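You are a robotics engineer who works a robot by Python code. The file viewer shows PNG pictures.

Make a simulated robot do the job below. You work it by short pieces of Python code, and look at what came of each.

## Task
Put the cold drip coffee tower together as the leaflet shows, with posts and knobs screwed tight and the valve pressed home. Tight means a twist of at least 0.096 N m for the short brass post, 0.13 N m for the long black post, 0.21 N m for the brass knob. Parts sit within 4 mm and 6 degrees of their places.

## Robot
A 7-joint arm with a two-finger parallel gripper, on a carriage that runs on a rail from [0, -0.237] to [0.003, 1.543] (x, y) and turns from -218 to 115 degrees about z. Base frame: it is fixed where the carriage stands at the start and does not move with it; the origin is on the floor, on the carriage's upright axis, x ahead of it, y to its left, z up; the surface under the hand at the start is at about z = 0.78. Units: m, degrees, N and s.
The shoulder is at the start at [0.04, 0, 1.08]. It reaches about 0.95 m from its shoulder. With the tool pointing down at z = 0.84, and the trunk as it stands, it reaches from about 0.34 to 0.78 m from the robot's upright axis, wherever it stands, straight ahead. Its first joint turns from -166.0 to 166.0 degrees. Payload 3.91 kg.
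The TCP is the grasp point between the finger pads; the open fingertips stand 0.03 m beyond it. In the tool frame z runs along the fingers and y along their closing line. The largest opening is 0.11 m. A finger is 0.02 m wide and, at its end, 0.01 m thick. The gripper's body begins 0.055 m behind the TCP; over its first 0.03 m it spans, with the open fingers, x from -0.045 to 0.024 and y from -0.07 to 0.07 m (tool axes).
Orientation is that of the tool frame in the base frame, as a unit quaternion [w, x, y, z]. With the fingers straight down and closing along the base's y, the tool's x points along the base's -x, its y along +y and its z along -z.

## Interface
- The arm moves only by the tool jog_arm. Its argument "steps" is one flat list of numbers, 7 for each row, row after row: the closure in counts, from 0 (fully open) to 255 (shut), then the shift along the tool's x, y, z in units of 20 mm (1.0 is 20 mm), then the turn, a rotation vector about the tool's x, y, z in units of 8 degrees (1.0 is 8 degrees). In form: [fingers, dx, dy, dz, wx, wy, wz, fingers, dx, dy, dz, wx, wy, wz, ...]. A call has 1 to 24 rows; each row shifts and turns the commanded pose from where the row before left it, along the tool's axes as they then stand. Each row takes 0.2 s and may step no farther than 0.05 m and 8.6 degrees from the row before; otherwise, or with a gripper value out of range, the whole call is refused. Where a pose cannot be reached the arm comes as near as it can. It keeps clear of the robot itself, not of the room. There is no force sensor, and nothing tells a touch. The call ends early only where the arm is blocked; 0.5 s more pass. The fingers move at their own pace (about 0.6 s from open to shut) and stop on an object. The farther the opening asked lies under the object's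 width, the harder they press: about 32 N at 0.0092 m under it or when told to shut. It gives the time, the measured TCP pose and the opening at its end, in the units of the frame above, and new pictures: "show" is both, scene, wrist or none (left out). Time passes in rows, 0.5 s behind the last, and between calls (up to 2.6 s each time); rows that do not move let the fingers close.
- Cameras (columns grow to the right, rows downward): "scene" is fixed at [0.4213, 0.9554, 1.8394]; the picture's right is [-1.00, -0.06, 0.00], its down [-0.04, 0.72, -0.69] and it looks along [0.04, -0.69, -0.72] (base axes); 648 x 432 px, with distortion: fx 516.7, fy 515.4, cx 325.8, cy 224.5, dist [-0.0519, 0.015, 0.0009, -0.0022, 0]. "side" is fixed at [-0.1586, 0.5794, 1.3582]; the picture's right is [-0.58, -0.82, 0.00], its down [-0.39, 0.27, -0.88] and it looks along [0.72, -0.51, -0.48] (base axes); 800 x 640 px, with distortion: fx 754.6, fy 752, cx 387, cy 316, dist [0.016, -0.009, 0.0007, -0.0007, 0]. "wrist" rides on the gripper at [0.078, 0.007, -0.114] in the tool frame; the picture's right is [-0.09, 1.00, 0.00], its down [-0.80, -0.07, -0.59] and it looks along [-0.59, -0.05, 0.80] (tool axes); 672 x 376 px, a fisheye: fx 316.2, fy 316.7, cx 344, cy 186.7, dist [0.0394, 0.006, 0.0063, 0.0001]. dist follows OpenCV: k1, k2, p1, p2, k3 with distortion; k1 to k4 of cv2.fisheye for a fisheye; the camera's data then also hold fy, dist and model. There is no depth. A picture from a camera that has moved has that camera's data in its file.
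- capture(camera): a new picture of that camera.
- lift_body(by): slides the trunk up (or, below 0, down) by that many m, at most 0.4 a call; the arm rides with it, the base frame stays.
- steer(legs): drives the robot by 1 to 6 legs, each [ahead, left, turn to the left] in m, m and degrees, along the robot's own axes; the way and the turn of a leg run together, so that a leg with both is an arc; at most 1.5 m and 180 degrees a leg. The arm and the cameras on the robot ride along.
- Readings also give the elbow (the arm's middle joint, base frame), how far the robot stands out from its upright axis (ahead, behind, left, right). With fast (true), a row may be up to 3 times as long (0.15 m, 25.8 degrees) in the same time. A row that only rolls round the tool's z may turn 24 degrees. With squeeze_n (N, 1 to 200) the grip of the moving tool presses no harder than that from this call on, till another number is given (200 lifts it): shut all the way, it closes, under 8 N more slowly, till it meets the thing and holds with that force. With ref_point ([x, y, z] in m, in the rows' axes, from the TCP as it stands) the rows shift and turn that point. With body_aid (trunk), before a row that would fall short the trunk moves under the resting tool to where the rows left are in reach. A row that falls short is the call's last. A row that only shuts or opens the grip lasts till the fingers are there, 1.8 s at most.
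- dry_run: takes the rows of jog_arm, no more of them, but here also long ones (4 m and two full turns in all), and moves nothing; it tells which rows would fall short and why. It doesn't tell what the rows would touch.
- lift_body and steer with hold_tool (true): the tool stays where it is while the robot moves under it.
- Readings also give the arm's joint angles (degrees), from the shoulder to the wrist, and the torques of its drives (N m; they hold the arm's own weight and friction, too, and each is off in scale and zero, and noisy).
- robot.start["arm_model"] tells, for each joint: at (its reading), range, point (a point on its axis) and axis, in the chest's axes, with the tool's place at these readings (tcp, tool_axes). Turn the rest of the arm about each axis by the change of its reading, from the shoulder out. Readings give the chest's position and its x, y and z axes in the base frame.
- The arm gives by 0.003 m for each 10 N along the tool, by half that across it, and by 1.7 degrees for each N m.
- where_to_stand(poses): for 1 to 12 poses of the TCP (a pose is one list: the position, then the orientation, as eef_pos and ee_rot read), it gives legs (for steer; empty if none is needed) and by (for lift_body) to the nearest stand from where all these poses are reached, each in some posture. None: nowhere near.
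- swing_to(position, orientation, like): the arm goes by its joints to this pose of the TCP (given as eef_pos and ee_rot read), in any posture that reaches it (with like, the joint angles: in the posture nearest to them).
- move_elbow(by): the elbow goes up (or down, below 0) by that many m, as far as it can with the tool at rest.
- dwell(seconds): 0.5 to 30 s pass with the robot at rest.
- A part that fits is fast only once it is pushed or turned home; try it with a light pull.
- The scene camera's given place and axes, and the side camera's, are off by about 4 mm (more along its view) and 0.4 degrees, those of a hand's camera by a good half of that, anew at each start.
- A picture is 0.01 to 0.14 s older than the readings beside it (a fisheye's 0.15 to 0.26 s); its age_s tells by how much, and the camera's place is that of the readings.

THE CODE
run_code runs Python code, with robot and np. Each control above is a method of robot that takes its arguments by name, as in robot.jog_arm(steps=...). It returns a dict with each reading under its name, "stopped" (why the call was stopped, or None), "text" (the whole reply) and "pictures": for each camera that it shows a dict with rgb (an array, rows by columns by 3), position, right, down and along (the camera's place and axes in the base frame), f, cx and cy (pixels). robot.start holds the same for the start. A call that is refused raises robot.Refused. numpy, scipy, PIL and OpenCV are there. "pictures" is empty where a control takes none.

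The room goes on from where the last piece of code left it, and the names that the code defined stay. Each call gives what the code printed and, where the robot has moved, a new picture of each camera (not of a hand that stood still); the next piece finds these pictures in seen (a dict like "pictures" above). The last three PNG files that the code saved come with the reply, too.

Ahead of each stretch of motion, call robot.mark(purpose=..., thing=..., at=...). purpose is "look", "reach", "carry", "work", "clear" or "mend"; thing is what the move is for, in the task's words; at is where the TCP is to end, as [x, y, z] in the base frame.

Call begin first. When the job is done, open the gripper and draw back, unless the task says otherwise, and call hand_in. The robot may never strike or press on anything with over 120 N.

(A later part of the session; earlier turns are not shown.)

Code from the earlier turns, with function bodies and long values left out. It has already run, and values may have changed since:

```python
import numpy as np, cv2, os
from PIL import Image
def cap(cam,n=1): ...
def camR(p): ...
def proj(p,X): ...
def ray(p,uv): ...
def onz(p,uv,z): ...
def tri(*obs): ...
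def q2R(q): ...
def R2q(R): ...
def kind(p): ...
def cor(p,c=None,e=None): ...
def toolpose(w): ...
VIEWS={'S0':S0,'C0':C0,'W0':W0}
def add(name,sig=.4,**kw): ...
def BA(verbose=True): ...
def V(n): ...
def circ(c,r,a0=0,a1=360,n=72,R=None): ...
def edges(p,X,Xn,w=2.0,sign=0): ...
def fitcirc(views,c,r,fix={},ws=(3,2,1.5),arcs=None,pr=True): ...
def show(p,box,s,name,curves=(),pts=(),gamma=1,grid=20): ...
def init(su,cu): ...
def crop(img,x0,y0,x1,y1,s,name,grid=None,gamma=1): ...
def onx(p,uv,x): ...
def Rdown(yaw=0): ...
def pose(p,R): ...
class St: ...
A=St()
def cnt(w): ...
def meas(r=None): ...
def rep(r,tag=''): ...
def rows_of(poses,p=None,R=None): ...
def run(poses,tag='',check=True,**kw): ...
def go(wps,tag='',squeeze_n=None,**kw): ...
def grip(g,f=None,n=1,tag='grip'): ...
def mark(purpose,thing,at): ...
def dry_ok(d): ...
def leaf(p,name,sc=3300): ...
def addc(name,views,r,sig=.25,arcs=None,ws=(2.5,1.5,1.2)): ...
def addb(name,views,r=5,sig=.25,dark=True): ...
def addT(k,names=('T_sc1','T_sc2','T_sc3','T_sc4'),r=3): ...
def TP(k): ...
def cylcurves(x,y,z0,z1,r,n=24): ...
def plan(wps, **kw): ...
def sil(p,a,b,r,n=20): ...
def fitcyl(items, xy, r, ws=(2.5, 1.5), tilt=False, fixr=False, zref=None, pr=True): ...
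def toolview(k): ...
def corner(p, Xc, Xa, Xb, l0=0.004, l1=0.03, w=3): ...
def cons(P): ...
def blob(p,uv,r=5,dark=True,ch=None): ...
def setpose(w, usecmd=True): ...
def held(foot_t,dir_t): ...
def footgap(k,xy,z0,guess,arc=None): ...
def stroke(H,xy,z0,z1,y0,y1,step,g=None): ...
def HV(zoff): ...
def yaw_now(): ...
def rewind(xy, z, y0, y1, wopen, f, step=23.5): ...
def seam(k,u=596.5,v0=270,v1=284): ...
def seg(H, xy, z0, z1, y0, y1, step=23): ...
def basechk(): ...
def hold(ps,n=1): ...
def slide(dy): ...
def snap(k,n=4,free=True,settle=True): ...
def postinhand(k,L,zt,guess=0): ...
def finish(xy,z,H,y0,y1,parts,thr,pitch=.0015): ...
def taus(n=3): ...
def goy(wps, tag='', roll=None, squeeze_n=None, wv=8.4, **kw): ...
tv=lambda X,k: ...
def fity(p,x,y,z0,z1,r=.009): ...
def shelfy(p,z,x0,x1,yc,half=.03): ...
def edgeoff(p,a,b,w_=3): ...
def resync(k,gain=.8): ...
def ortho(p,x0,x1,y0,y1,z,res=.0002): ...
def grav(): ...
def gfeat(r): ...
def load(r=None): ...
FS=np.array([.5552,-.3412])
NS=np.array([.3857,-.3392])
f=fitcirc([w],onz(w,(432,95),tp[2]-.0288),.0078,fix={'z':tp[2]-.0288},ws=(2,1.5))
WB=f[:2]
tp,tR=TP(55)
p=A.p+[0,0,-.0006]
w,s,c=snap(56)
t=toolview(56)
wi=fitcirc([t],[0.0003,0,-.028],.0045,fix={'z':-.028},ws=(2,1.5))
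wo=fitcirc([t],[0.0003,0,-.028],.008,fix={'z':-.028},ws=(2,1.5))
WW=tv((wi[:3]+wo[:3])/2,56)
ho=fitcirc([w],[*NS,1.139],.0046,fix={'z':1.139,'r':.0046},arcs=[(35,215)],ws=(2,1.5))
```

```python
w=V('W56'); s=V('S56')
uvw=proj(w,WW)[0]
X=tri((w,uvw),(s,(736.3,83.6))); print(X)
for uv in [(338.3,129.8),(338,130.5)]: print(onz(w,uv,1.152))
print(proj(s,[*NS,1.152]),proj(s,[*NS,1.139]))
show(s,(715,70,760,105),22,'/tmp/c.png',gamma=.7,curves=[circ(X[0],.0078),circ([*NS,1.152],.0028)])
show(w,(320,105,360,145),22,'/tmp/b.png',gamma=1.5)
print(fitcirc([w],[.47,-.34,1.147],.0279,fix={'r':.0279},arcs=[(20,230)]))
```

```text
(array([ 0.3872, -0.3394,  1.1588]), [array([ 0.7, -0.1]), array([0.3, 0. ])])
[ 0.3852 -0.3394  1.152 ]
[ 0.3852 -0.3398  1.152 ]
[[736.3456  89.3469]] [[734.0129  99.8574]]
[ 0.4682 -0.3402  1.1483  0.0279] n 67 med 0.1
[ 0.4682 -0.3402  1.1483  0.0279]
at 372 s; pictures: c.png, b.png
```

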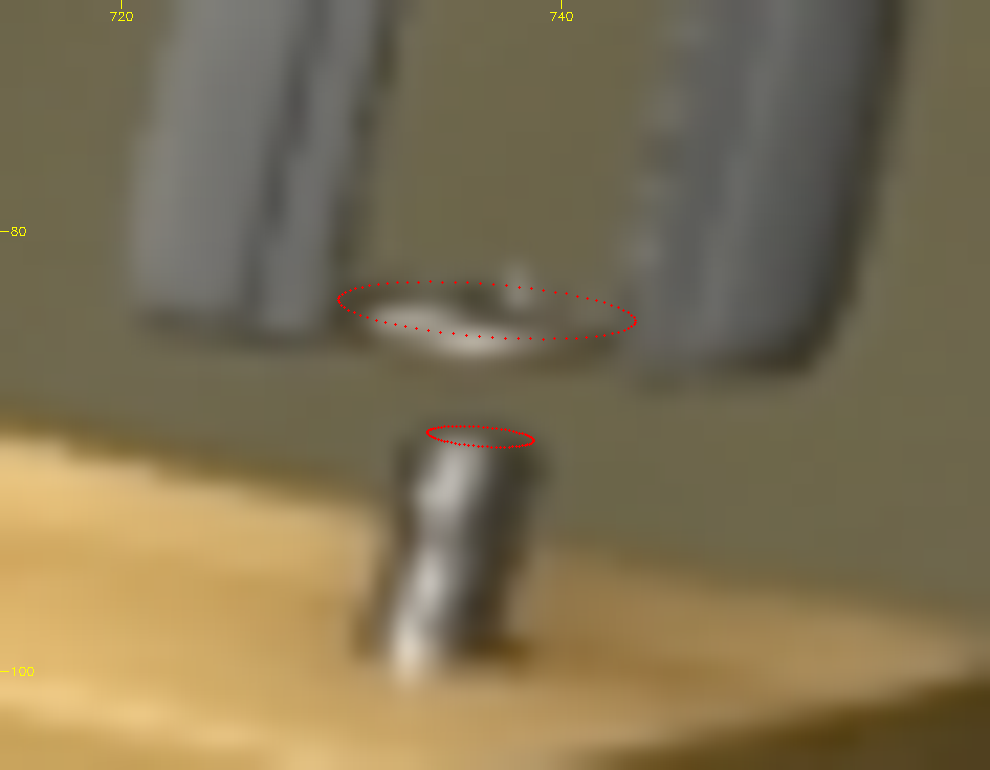

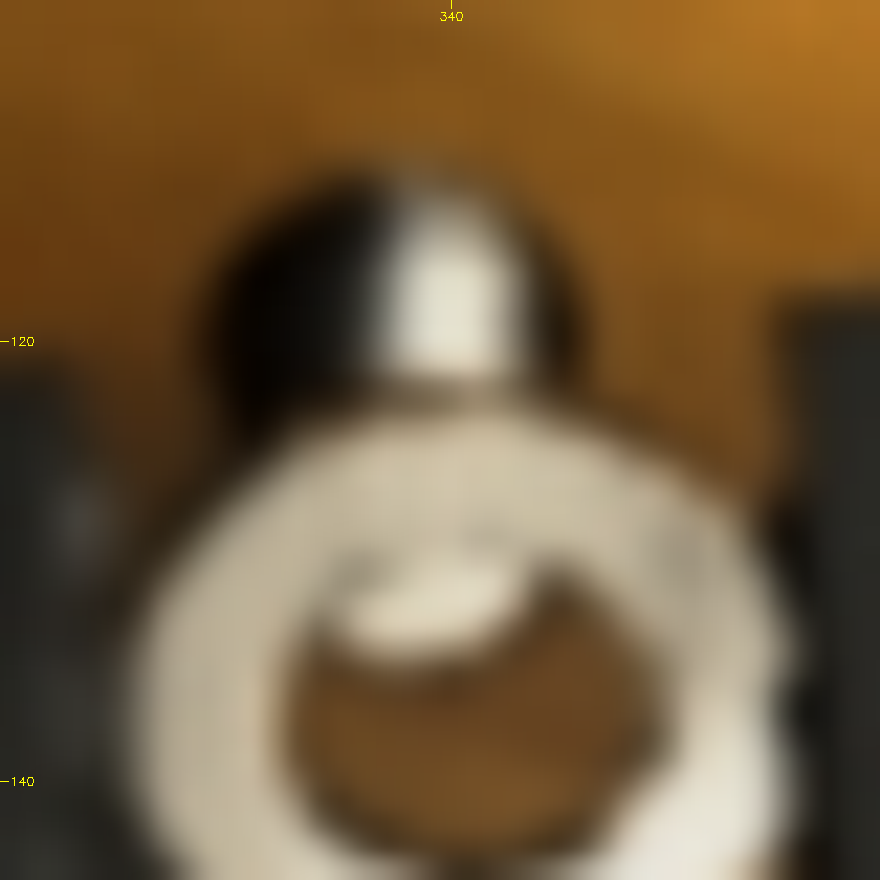

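```python
p=A.p+[-.0017,-.0002,0]
goy([([p[0],p[1],1.1855],-59,None),([p[0],p[1],1.1702],-59,None)],'seat washer2',v=.005,acc=.003,vend=.003,blend=.001)
w,s,c=snap(57); print(load())
show(w,(290,80,390,170),10,'/tmp/b.png',gamma=.8)
show(s,(710,70,765,115),18,'/tmp/c.png',gamma=.7)
# the knobs
S8=cor(cap('side',8)); C8=cor(cap('scene',8))
im1=show(S8,(320,405,435,470),9,None); im2=show(C8,(305,268,363,308),18,None)
Image.fromarray(np.vstack([im1[:,:1035],im2[:,:1035]])).save('/tmp/a.png')
```

```text
seat washer2[6] t 373.0 pos [ 0.3843 -0.3399  1.1704] err mm [ 0.3 -0.5  0.2] rot [-0.3   0.17  0.08] w 0.0142 stop None
   q [39.4, 19.5, -11.7, 84.7, 3.7, 76.0, 7.5] tau [0.44, -18.57, 0.27, -11.33, 0.27, 0.12, -0.06]
settled [ 0.3842 -0.3399  1.1704] err [ 0.2 -0.5  0.2] [-0.3   0.17  0.08] w 0.0142 tau [0.51, -18.71, 0.32, -11.56, 0.16, 0.13, -0.01]
[0.1 1.1]
at 373 s; pictures: scene, wrist, side, b.png, c.png, a.png
```

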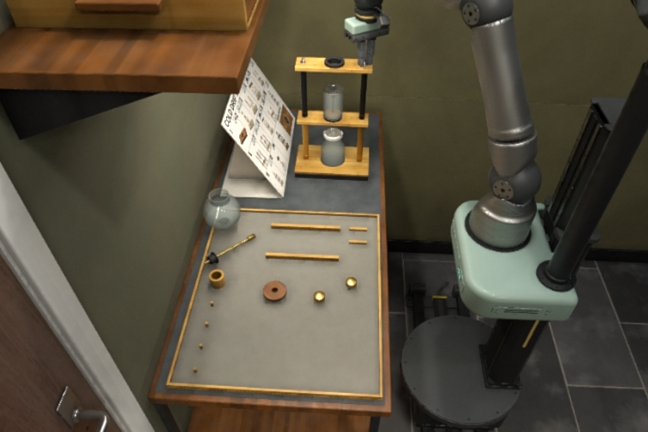

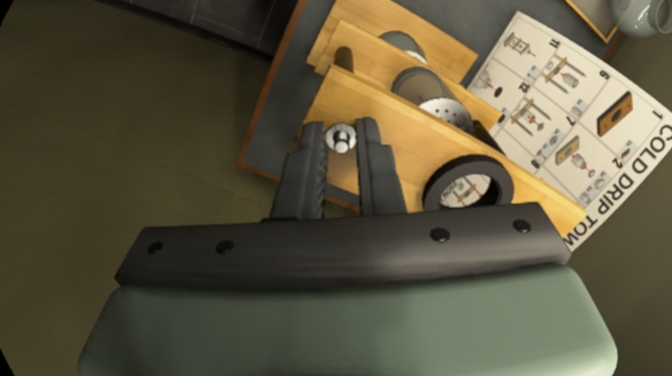

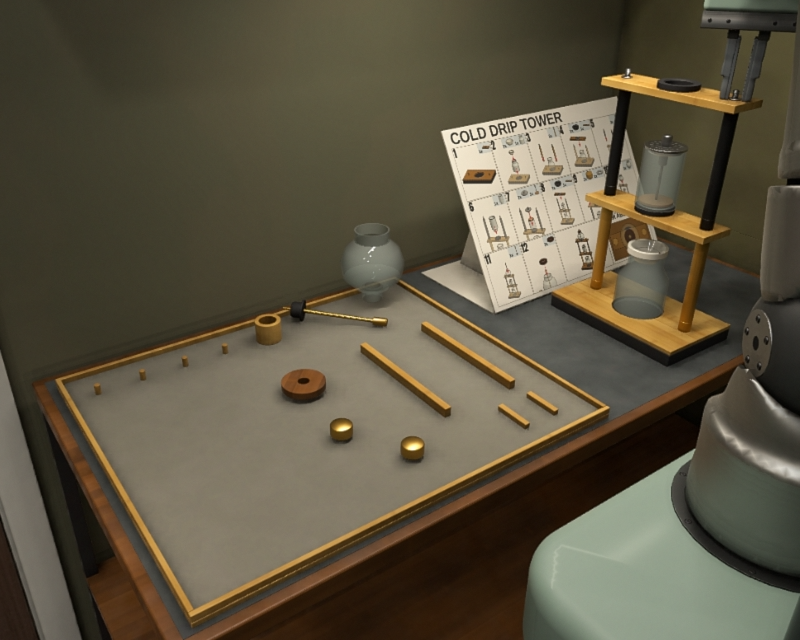

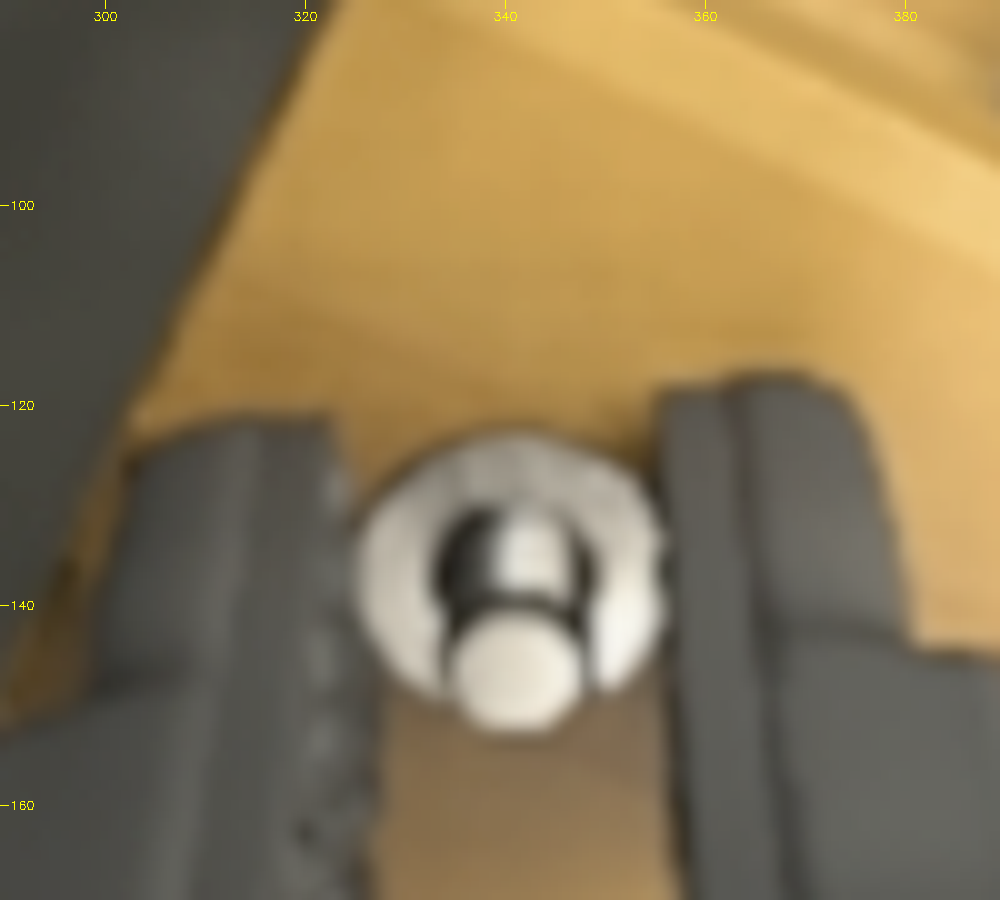

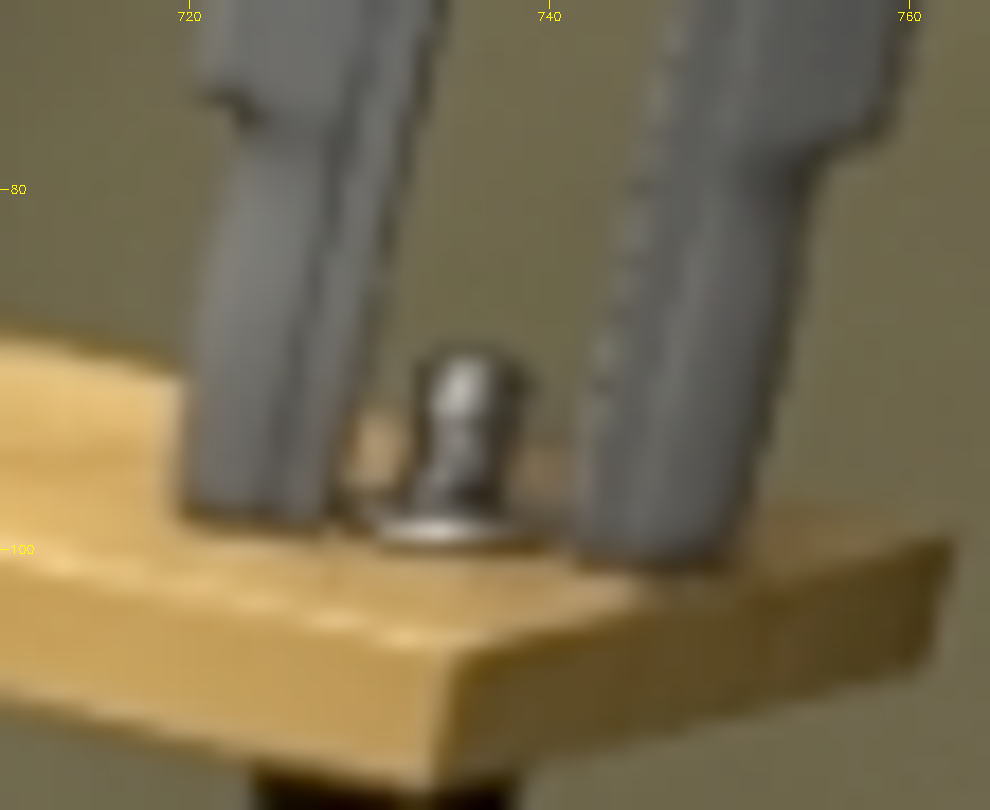

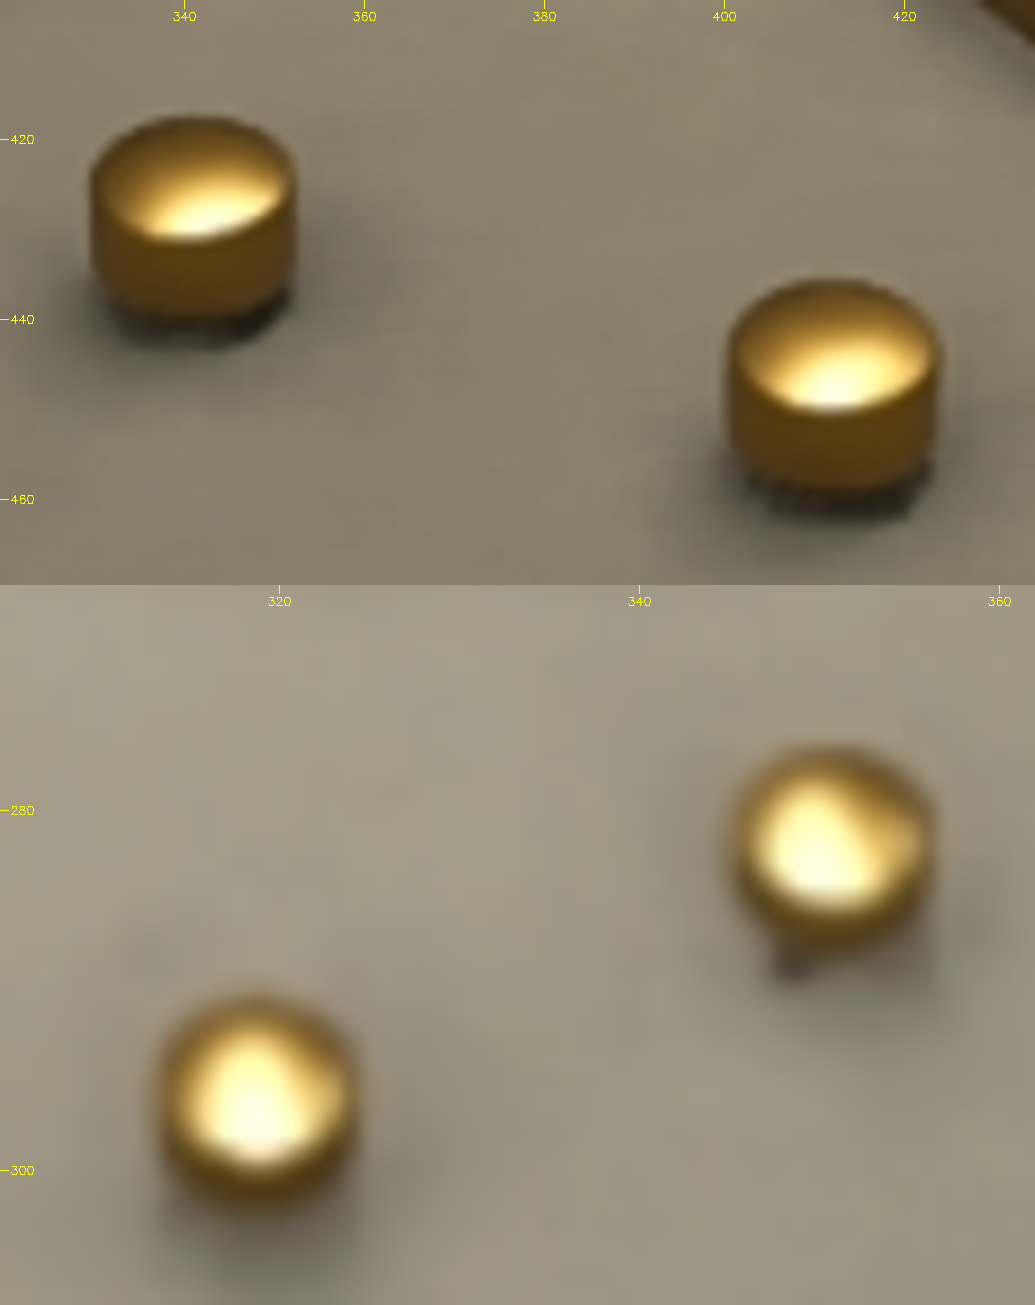

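```python
KN=[]
for us,uc in (((412.2,443.3),(350.7,281.6)),((341.0,424.6),(318.8,295.5))):
    X,e=tri((S8,us),(C8,uc)); print(X,e)
    top=fitcirc([S8],X,.0138,fix={'z':X[2]},arcs=[(70,220)],ws=(2,1.5))
    cy=fitcyl([(S8,X[2]-.011,X[2]-.001),(C8,X[2]-.008,X[2]-.001)],X[:2],.0138)
    top=fitcirc([S8],[*cy[:2],X[2]],cy[2],fix={'x':cy[0],'y':cy[1],'r':cy[2]},arcs=[(90,200)],ws=(2,1.5))
    bot=fitcirc([S8],[*cy[:2],X[2]-.013],cy[2],fix={'x':cy[0],'y':cy[1],'r':cy[2]},arcs=[(90,200)],ws=(2,1.5))
    KN.append((cy,top,bot))
cs=[circ(k[1][:3],k[1][3]) for k in KN]+[circ(k[2][:3],k[2][3]) for k in KN]+[circ([*k[0][:2],.7878],.009) for k in KN]
show(S8,(320,405,435,470),9,'/tmp/a.png',curves=cs)
for k in range(0,58):
    v=VIEWS.get('W%d'%k)
    if v is None: continue
    w=V('W%d'%k)
    for j,kn in enumerate(KN):
        X=np.array([*kn[0][:2],.8]); uv=proj(w,X)[0]; d=X-w['position']
        if 15<uv[0]<660 and 10<uv[1]<220 and np.linalg.norm(d)<.35: print(k,j,np.round(uv),round(np.linalg.norm(d),3),round(np.degrees(np.arctan2(-d[2],np.hypot(*d[:2])))))
```

```text
[0.4008 0.1495 0.8031] [array([-0.4,  0.5]), array([ 0. , -0.3])]
[0.4017 0.1484 0.8031 0.0124] n 69 med 0.07
cyl [0.4026 0.1478 0.0137] [0. 0.] n 49 med 0.13
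[0.4026 0.1478 0.8033 0.0137] n 72 med 0.16
[0.4026 0.1478 0.7899 0.0137] n 67 med 0.19
[0.4786 0.1981 0.8036] [array([-0.2,  0.3]), array([ 0. , -0.2])]
[0.4804 0.1975 0.8036 0.0135] n 69 med 0.07
cyl [0.4796 0.1974 0.0138] [0. 0.] n 69 med 0.12
[0.4796 0.1974 0.8043 0.0138] n 71 med 0.12
[0.4796 0.1974 0.7909 0.0138] n 57 med 0.16
6 0 [221. 180.] 0.183 49
27 0 [ 99. 174.] 0.23 37
39 1 [140. 197.] 0.303 39
41 1 [57. 77.] 0.214 41
at 373 s; pictures: a.png
```

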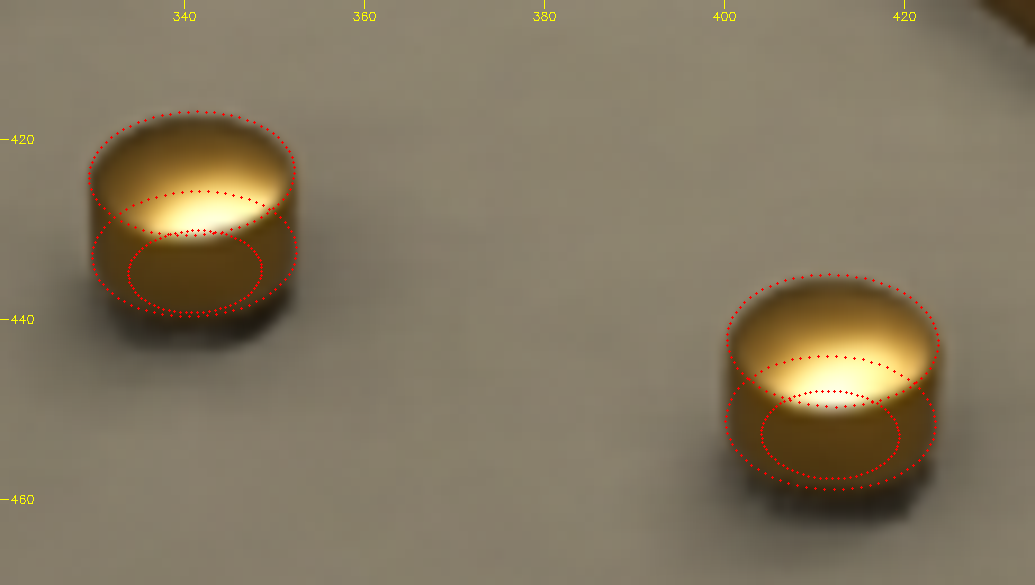

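```python
ims=[]
for k,j in ((6,0),(27,0),(39,1),(41,1)):
    w=V('W%d'%k); kn=KN[j]; u=proj(w,[*kn[0][:2],.797])[0]; u=np.maximum(u,40)
    ims.append(show(w,(u[0]-40,u[1]-40,u[0]+40,u[1]+40),6,None,gamma=.7,curves=[circ(kn[1][:3],kn[1][3],n=24),circ(kn[2][:3],kn[2][3],n=24)])[:480,:480])
Image.fromarray(np.vstack([np.hstack(ims[:2]),np.hstack(ims[2:])])).save('/tmp/a.png')
on=False
for l in A.log:
    if l[3]['t']>215 and l[3]['t']<285: print(l[0],l[3]['t'],np.round(l[1],4),l[3]['eef_pos'],l[3]['width'],l[3]['joint angles'][6],l[3]['joint torques'][6],load(l[3]))
```

```text
open[1] 216.0 [ 0.5545 -0.3412  1.1183] [0.5532, -0.3409, 1.1177] 0.0422 57.7 -0.06 [0.  0.6]
to tray[17] 220.0 [0.62  0.19  0.985] [0.6183, 0.1912, 0.9837] 0.0422 22.1 0.01 [0.1 1.2]
steer 221.6 [0.6203 0.3502 0.985 ] [0.6192, 0.3505, 0.9837] 0.0422 22.1 -0.03 [ 0.2 -0. ]
onto post[7] 223.9 [0.7415 0.3516 0.9405] [0.741, 0.3507, 0.9391] 0.0422 16.3 -0.05 [ 0.1 -0.3]
grip[2] 226.1 [0.7417 0.3526 0.941 ] [0.7417, 0.3516, 0.9396] 0.0177 16.3 -0.01 [ 0.8 -0.6]
lift post[8] 228.1 [0.6  0.33 1.07] [0.5979, 0.3306, 1.0691] 0.0177 0.5 -0.06 [ 1.1 -2. ]
steer 229.7 [0.5997 0.172  1.07  ] [0.6002, 0.1721, 1.0679] 0.0177 0.5 -0.05 [-0.6 -1. ]
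carry black post[17] 234.2 [ 0.3858 -0.3388  1.164 ] [0.3846, -0.338, 1.1646] 0.0177 -172.4 0.01 [-1.7 -0.8]
onto stud[8] 236.6 [ 0.3878 -0.3399  1.1228] [0.3864, -0.3384, 1.1228] 0.0177 -169.8 -0.04 [-0.1 -2.2]
screw[17] 240.6 [ 0.3875 -0.3401  1.1197] [0.3862, -0.3378, 1.122] 0.0177 170.1 -0.03 [ 1.9 -6.2]
rewind[19] 245.8 [ 0.3867 -0.3389  1.122 ] [0.3854, -0.3383, 1.1221] 0.0176 -167.1 -0.05 [0.2 0.3]
screw[15] 249.2 [ 0.3867 -0.3389  1.1205] [0.3843, -0.3385, 1.1213] 0.0176 166.8 -0.07 [ 0.1 -0.3]
rewind[19] 254.3 [ 0.3867 -0.3389  1.1205] [0.384, -0.3375, 1.1208] 0.0176 -167.2 -0.03 [ 0.8 -0.2]
screw[15] 257.8 [ 0.3867 -0.3389  1.119 ] [0.3834, -0.3368, 1.1196] 0.0176 167.3 -0.05 [-0.4 -0.3]
rewind[19] 262.6 [ 0.3867 -0.3389  1.1192] [0.3834, -0.3368, 1.1193] 0.0176 -166.7 0.03 [ 0.7 -0.9]
screw[17] 266.3 [ 0.3867 -0.3389  1.1177] [0.3842, -0.338, 1.1179] 0.0173 166.5 0.03 [ 0.4 -0.8]
rewind[15] 270.1 [ 0.3867 -0.3389  1.1177] [0.3857, -0.3389, 1.1173] 0.0174 -84.6 -0.05 [0.4 5.9]
screw[4] 271.2 [ 0.3867 -0.3389  1.1175] [0.3857, -0.3391, 1.1172] 0.0174 -31.5 0.14 [-0.   3.4]
tighten[7] 272.9 [ 0.3867 -0.3389  1.1175] [0.3843, -0.3385, 1.1168] 0.0175 15.1 0.17 [-0.5  1.7]
open[1] 273.9 [ 0.3867 -0.3389  1.1175] [0.3842, -0.3384, 1.1168] 0.0452 15.3 0.03 [-0.6  1.8]
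to cylinder[20] 278.2 [0.6873 0.1678 0.875 ] [0.6851, 0.1674, 0.8728] 0.0851 56.0 0.03 [ 0.2 -0.3]
grip[1] 280.2 [0.6873 0.1678 0.875 ] [0.6852, 0.1676, 0.8727] 0.0571 56.0 -0.06 [-0.2  0.4]
carry cylinder[19] 284.3 [ 0.4709 -0.3404  1.078 ] [0.4695, -0.3391, 1.0768] 0.0571 -0.6 -0.03 [-1.8 -1.1]
at 373 s; pictures: a.png
```

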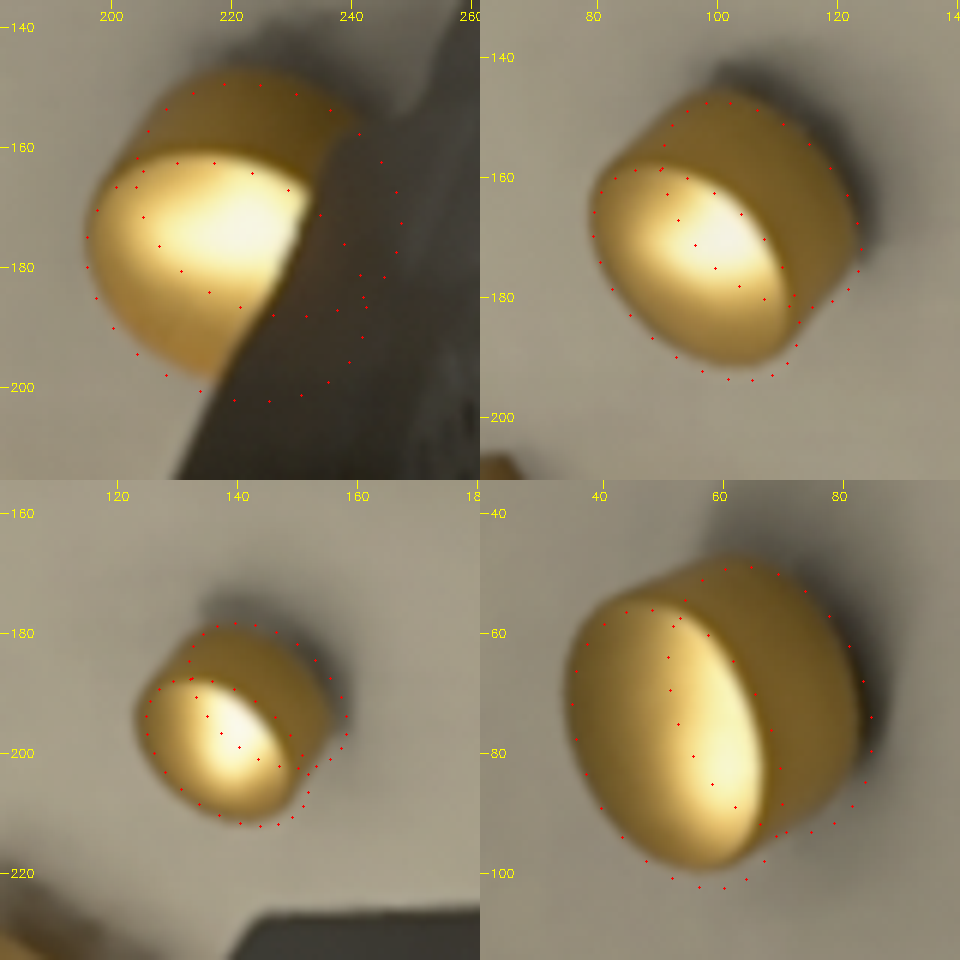

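```python
K1=np.array([.4793,.1978]); K0=np.array([.4018,.1487])
p=A.p.copy()
mark('clear','washer',[p[0],p[1],1.2])
grip(cnt(.03),14)
goy([([p[0],p[1],1.2],-59,None),([.395,-.27,1.197],-45,None)],'leave washer2',blend=.02,vend=.03)
mark('reach','brass knob',[*K1,.8205])
goy([([.475,.18,.92],55,cnt(.044)),([*K1,.87],60,None),([*K1,.8207],60,None)],'to knob1',blend=.03,acc=.03,vend=.008)
w,s,c=snap(58); print(load())
t=toolview(58); tp,tR=TP(58); print(tp)
zt=.804-tp[2]
kt=fitcirc([t],[0,0,zt],.0135,fix={'z':zt}); kb=fitcirc([t],[0,0,zt-.0135],.0135,fix={'z':zt-.0135,'r':kt[3]},arcs=[(115,245)])
show(t,(270,70,410,200),7,'/tmp/a.png',curves=[circ(kt[:3],kt[3]),circ(kb[:3],kb[3])],gamma=.7)
show(s,(300,380,380,460),12,'/tmp/b.png',gamma=.7)
```

```text
grip[1] t 374.0 pos [ 0.3841 -0.3397  1.1703] err mm [ 0.1 -0.3  0.1] rot [-0.26  0.01  0.08] w 0.0304 stop None
   q [39.5, 19.5, -11.7, 84.8, 3.8, 75.9, 7.5] tau [0.98, -17.02, 0.42, -10.63, 0.22, 0.13, -0.05]
leave washer2[5] t 375.4 pos [ 0.3961 -0.2697  1.1969] err mm [ 1.1  0.3 -0.1] rot [-0.15 -0.06  0.33] w 0.0304 stop None
   q [35.0, 12.3, -8.2, 90.3, 1.6, 77.3, 1.3] tau [0.6, -16.51, 0.81, -12.29, 0.1, 0.21, 0.01]
to knob1[18] t 379.3 pos [0.4782 0.197  0.8192] err mm [-1.1 -0.8 -1.5] rot [-0.11  0.2   0.1 ] w 0.0442 stop None
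   q [-6.2, 42.8, 15.2, 114.1, -23.9, 26.2, -20.8] tau [0.39, -22.22, 2.28, -5.79, 0.14, 0.05, 0.02]
settled [0.4781 0.197  0.8196] err [-1.2 -0.8 -1.1] [-0.21  0.14  0.1 ] w 0.0442 tau [0.61, -22.01, 2.44, -5.93, 0.19, 0.13, -0.01]
[-0.5  0.6]
[0.4784 0.1968 0.8199]
[ 0.0021  0.0008 -0.0159  0.0132] n 72 med 0.2
[ 0.0011  0.001  -0.0294  0.0132] n 72 med 0.21
at 380 s; pictures: scene, wrist, side, a.png, b.png
```

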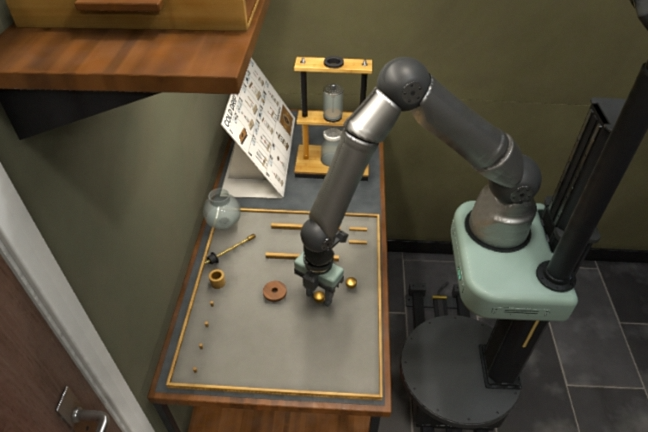

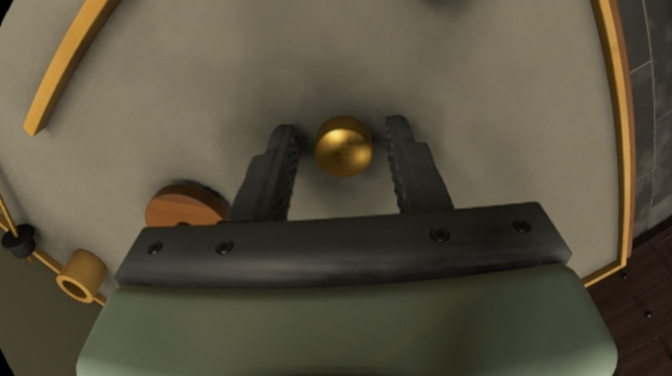

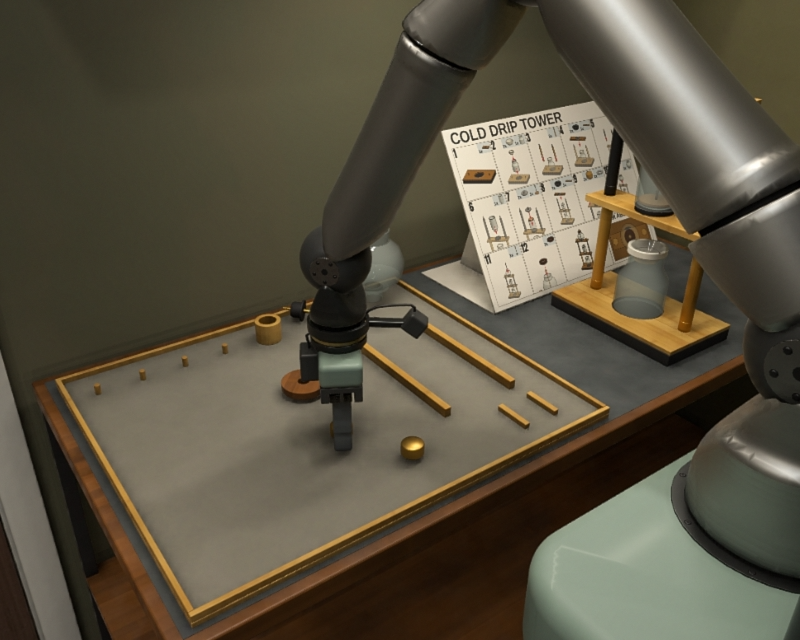

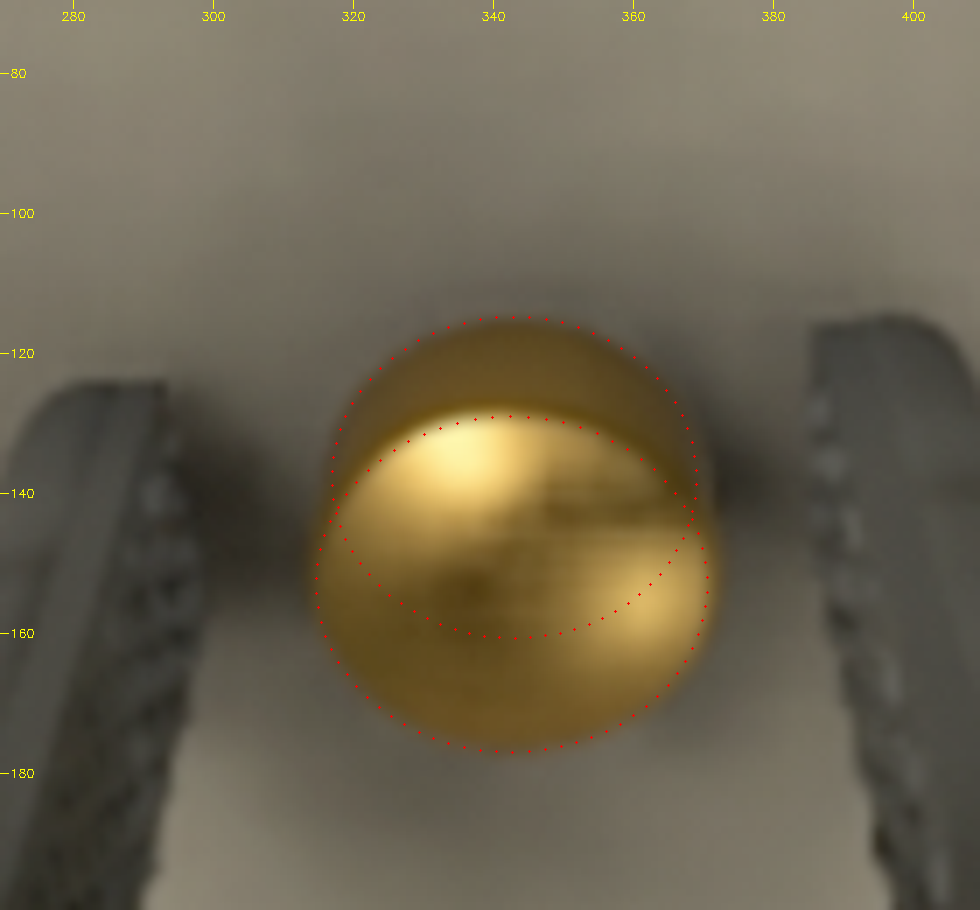

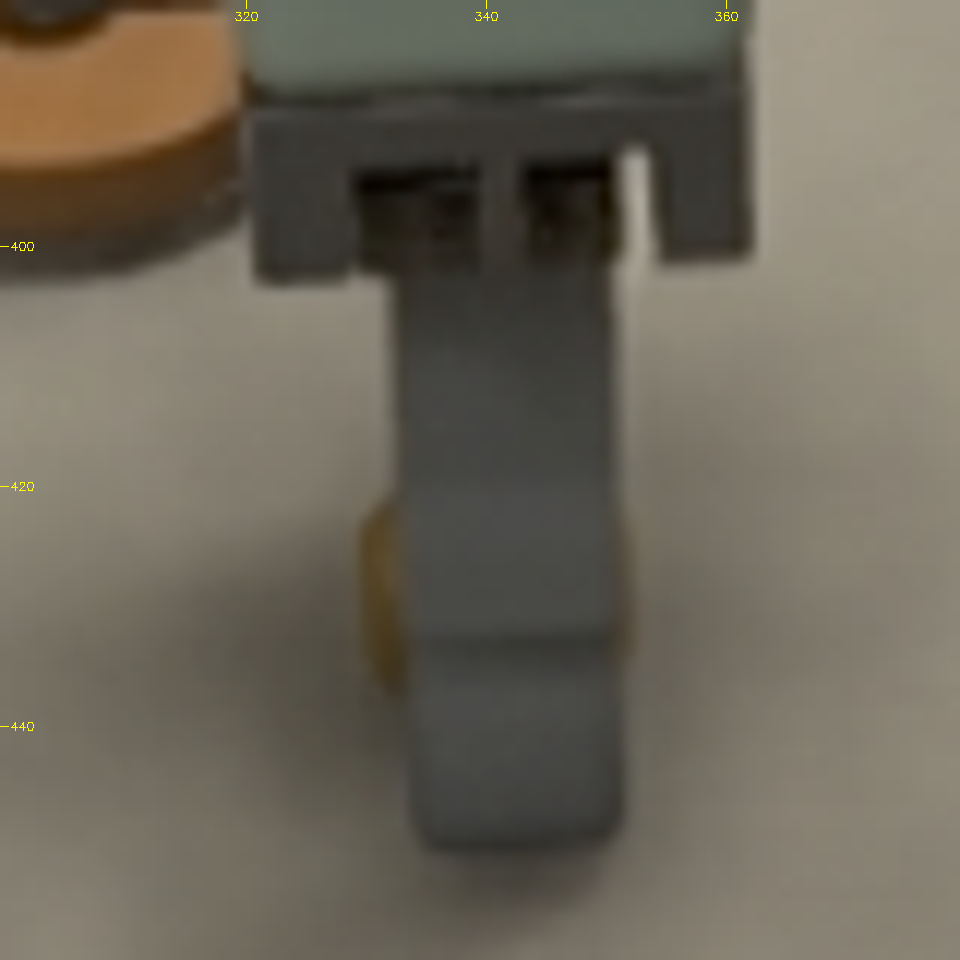

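```python
p=A.p+Rdown(60)@np.array([-.0016,.0009,0])+[0,0,.0002]
run([(p,A.R,A.g),(p,A.R,255)],'grip knob1',squeeze_n=22)
assert .024<A.r['width']<.029
mark('carry','brass knob',[*FS,1.18])
goy([([p[0],p[1],.87],62,None),([.54,-.24,1.21],118,None),([*FS,1.225],128,None),([*FS,1.194],128,None)],'carry knob1',blend=.035,vend=.008)
w,s,c=snap(59); print(load())
t=toolview(59); tp,tR=TP(59); print(tp)
kt=fitcirc([t],[0,0,-.016],.0135,fix={'z':-.016}); kb=fitcirc([t],[0,0,-.0295],.0135,fix={'z':-.0295,'r':kt[3]},arcs=[(115,245)])
KB=tv(kb[:3],59); KT=tv(kt[:3],59); print(KB,KT)
show(w,(270,60,410,190),7,'/tmp/a.png',curves=[circ(KT,kt[3]),circ(KB,kb[3]),circ([*FS,1.1405],.0078)],gamma=.7)
show(s,(600,25,665,90),15,'/tmp/b.png',gamma=.7,curves=[circ(KB,kb[3]),circ(KT,kt[3])])
```

```text
grip knob1[2] t 380.9 pos [0.478  0.1988 0.8205] err mm [-1.3 -0.8 -0.4] rot [-0.21  0.14  0.1 ] w 0.027 stop None
   q [-6.4, 42.8, 15.2, 113.9, -23.9, 26.4, -20.7] tau [0.33, -22.1, 2.34, -5.55, 0.2, 0.05, -0.01]
carry knob1[21] t 385.4 pos [ 0.5558 -0.3404  1.1936] err mm [ 0.6  0.8 -0.4] rot [ 0.    0.   -0.05] w 0.027 stop None
   q [48.9, 46.9, 33.6, 40.0, -24.0, 97.8, -155.9] tau [0.87, -27.71, 3.49, -10.79, 0.24, 0.07, 0.01]
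settled [ 0.5558 -0.3401  1.1939] err [ 0.6  1.1 -0.1] [ 0.    0.   -0.05] w 0.027 tau [0.38, -27.1, 3.1, -10.86, 0.18, 0.09, -0.01]
[0.9 1. ]
[ 0.5558 -0.3409  1.1936]
[ 0.0003 -0.     -0.016   0.0132] n 62 med 0.18
[-0.0009 -0.0001 -0.0295  0.0132] n 70 med 0.22
[ 0.5564 -0.3416  1.1641] [ 0.5557 -0.3407  1.1776]
at 386 s; pictures: scene, wrist, side, a.png, b.png
```

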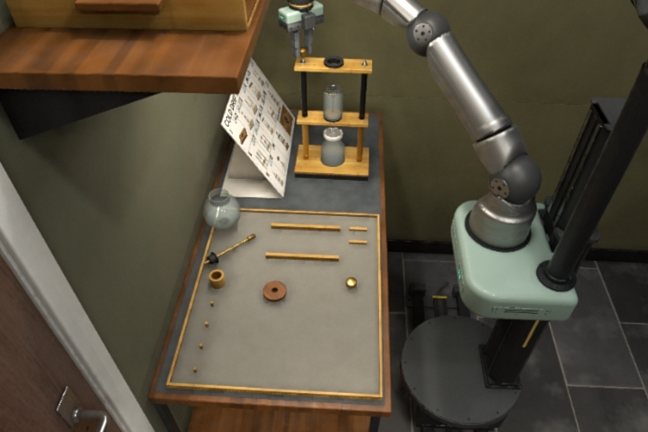

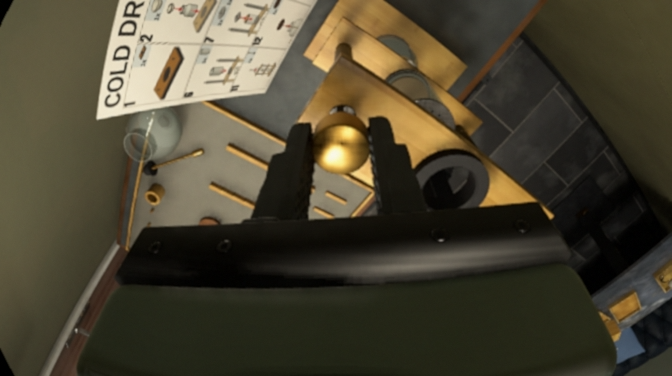

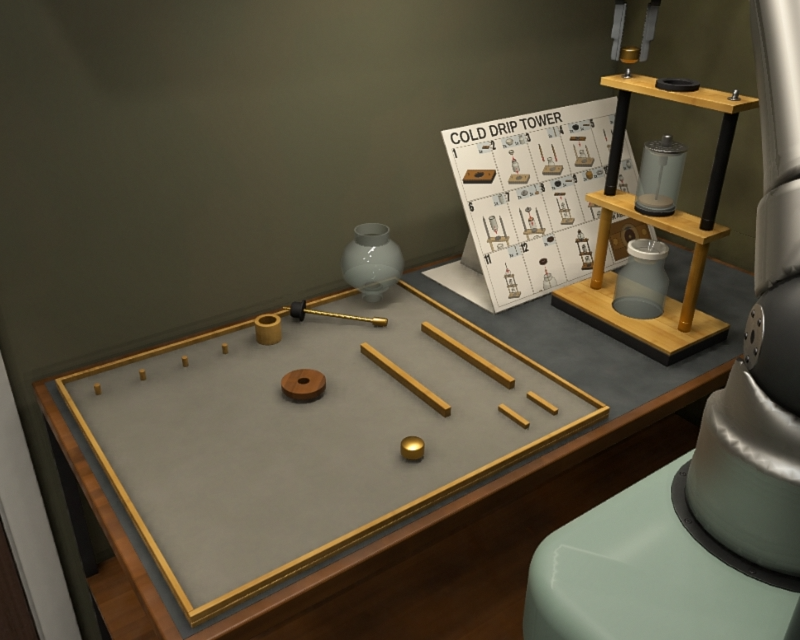

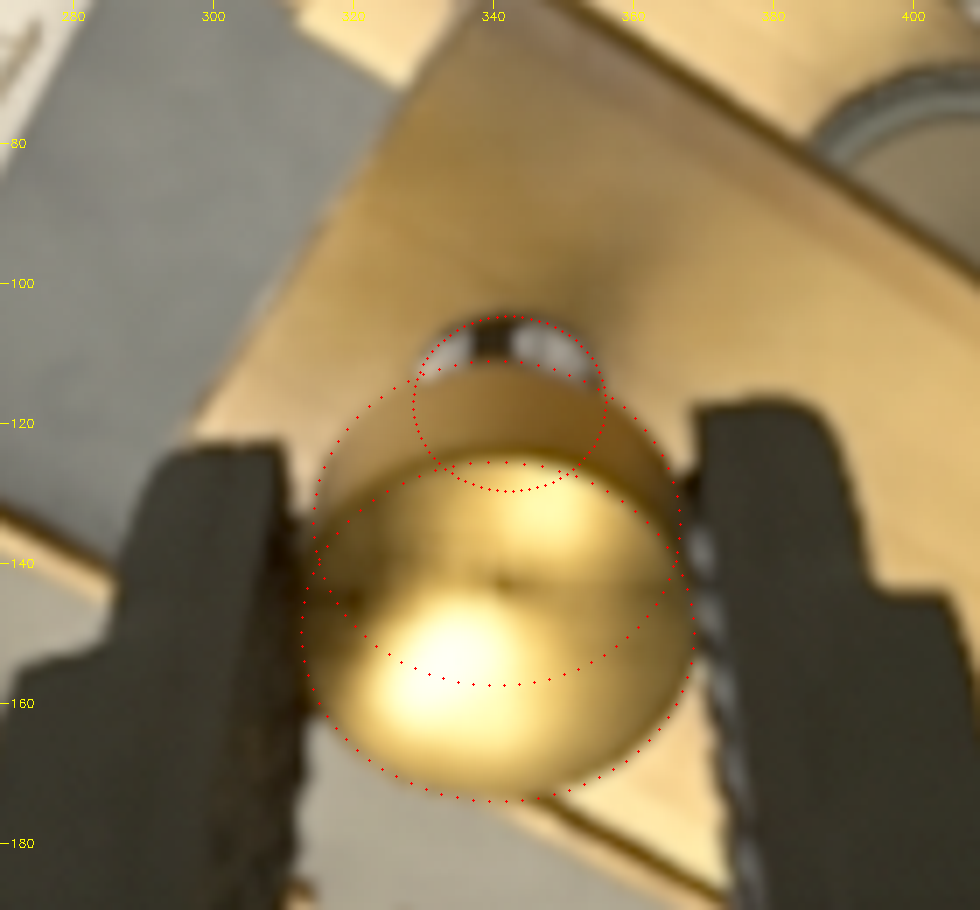

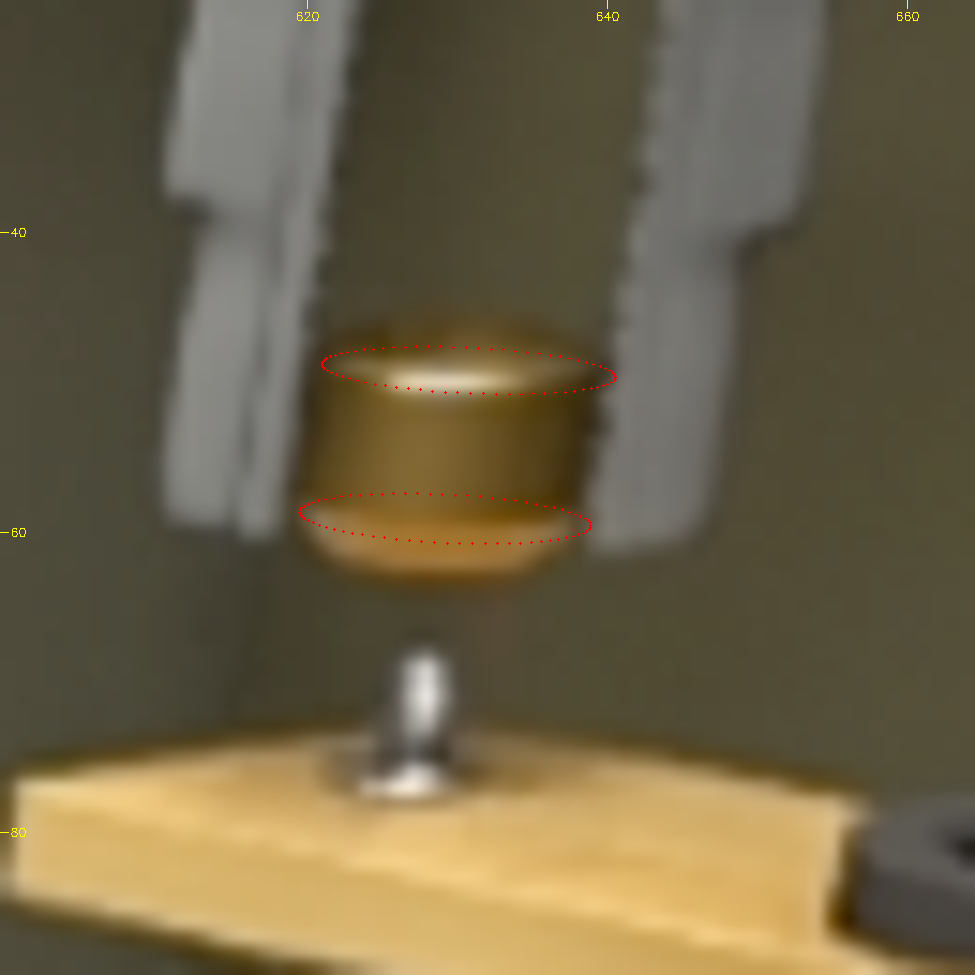

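```python
w=V('W59'); t=toolview(59)
wa=fitcirc([w],[*FS,1.1405],.0078,fix={'z':1.1405,'r':.0078},arcs=[(-100,0)],ws=(2,1.5))
print('apex',onz(t,(341.6,143),-.012), 'ring',fitcirc([w],[.47,-.34,1.147],.0279,fix={'z':1.147,'r':.0279},arcs=[(200,400)],pr=False))
print(edgeoff(w,[.50,-.3405-.03,1.139],[.57,-.3414-.03,1.139]),edgeoff(w,[.5752,-.365,1.139],[.5756,-.335,1.139]))
print('side',fity(V('S59'),*TP(59)[0][:2],1.167,1.176,.0135))
```

```text
[ 0.5552 -0.3408  1.1405  0.0078] n 69 med 0.32
apex [-0.0061  0.0011 -0.012 ] ring [ 0.4706 -0.3392  1.147   0.0279]
[-0.05  0.72] [ 0.41 -0.02]
side (array([-1.16, -0.17]), array([-0.51, -0.08]))
at 386 s; pictures: none, as the robot has not moved
```

```python
p=A.p+[-.0004,0,0]; l0=load()
goy([([p[0],p[1],1.188],128,None),([p[0],p[1],1.1795],128,None)],'knob onto stud',v=.005,acc=.003,vend=.002,blend=.001)
w,s,c=snap(60); print(load(),l0)
t=toolview(60)
kt=fitcirc([t],[0,0,-.016],.0135,fix={'z':-.016})
print(TP(60)[0])
show(s,(600,35,665,100),15,'/tmp/b.png',gamma=.7)
```

```text
knob onto stud[5] t 387.5 pos [ 0.5544 -0.3406  1.1801] err mm [-0.4  0.6  0.6] rot [ 0.    0.   -0.05] w 0.0271 stop None
   q [50.1, 46.1, 33.7, 44.1, -23.6, 94.7, -155.3] tau [-0.07, -26.79, 3.6, -11.62, 0.26, 0.03, -0.02]
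settled [ 0.5544 -0.3406  1.1801] err [-0.4  0.6  0.6] [ 0.    0.   -0.05] w 0.0271 tau [0.01, -26.81, 3.61, -11.37, 0.27, -0.08, -0.01]
[ 0.8 -0.2] [0.9 1. ]
[ 0.0001 -0.     -0.016   0.0131] n 66 med 0.17
[ 0.5553 -0.3409  1.1796]
at 388 s; pictures: scene, wrist, side, b.png
```

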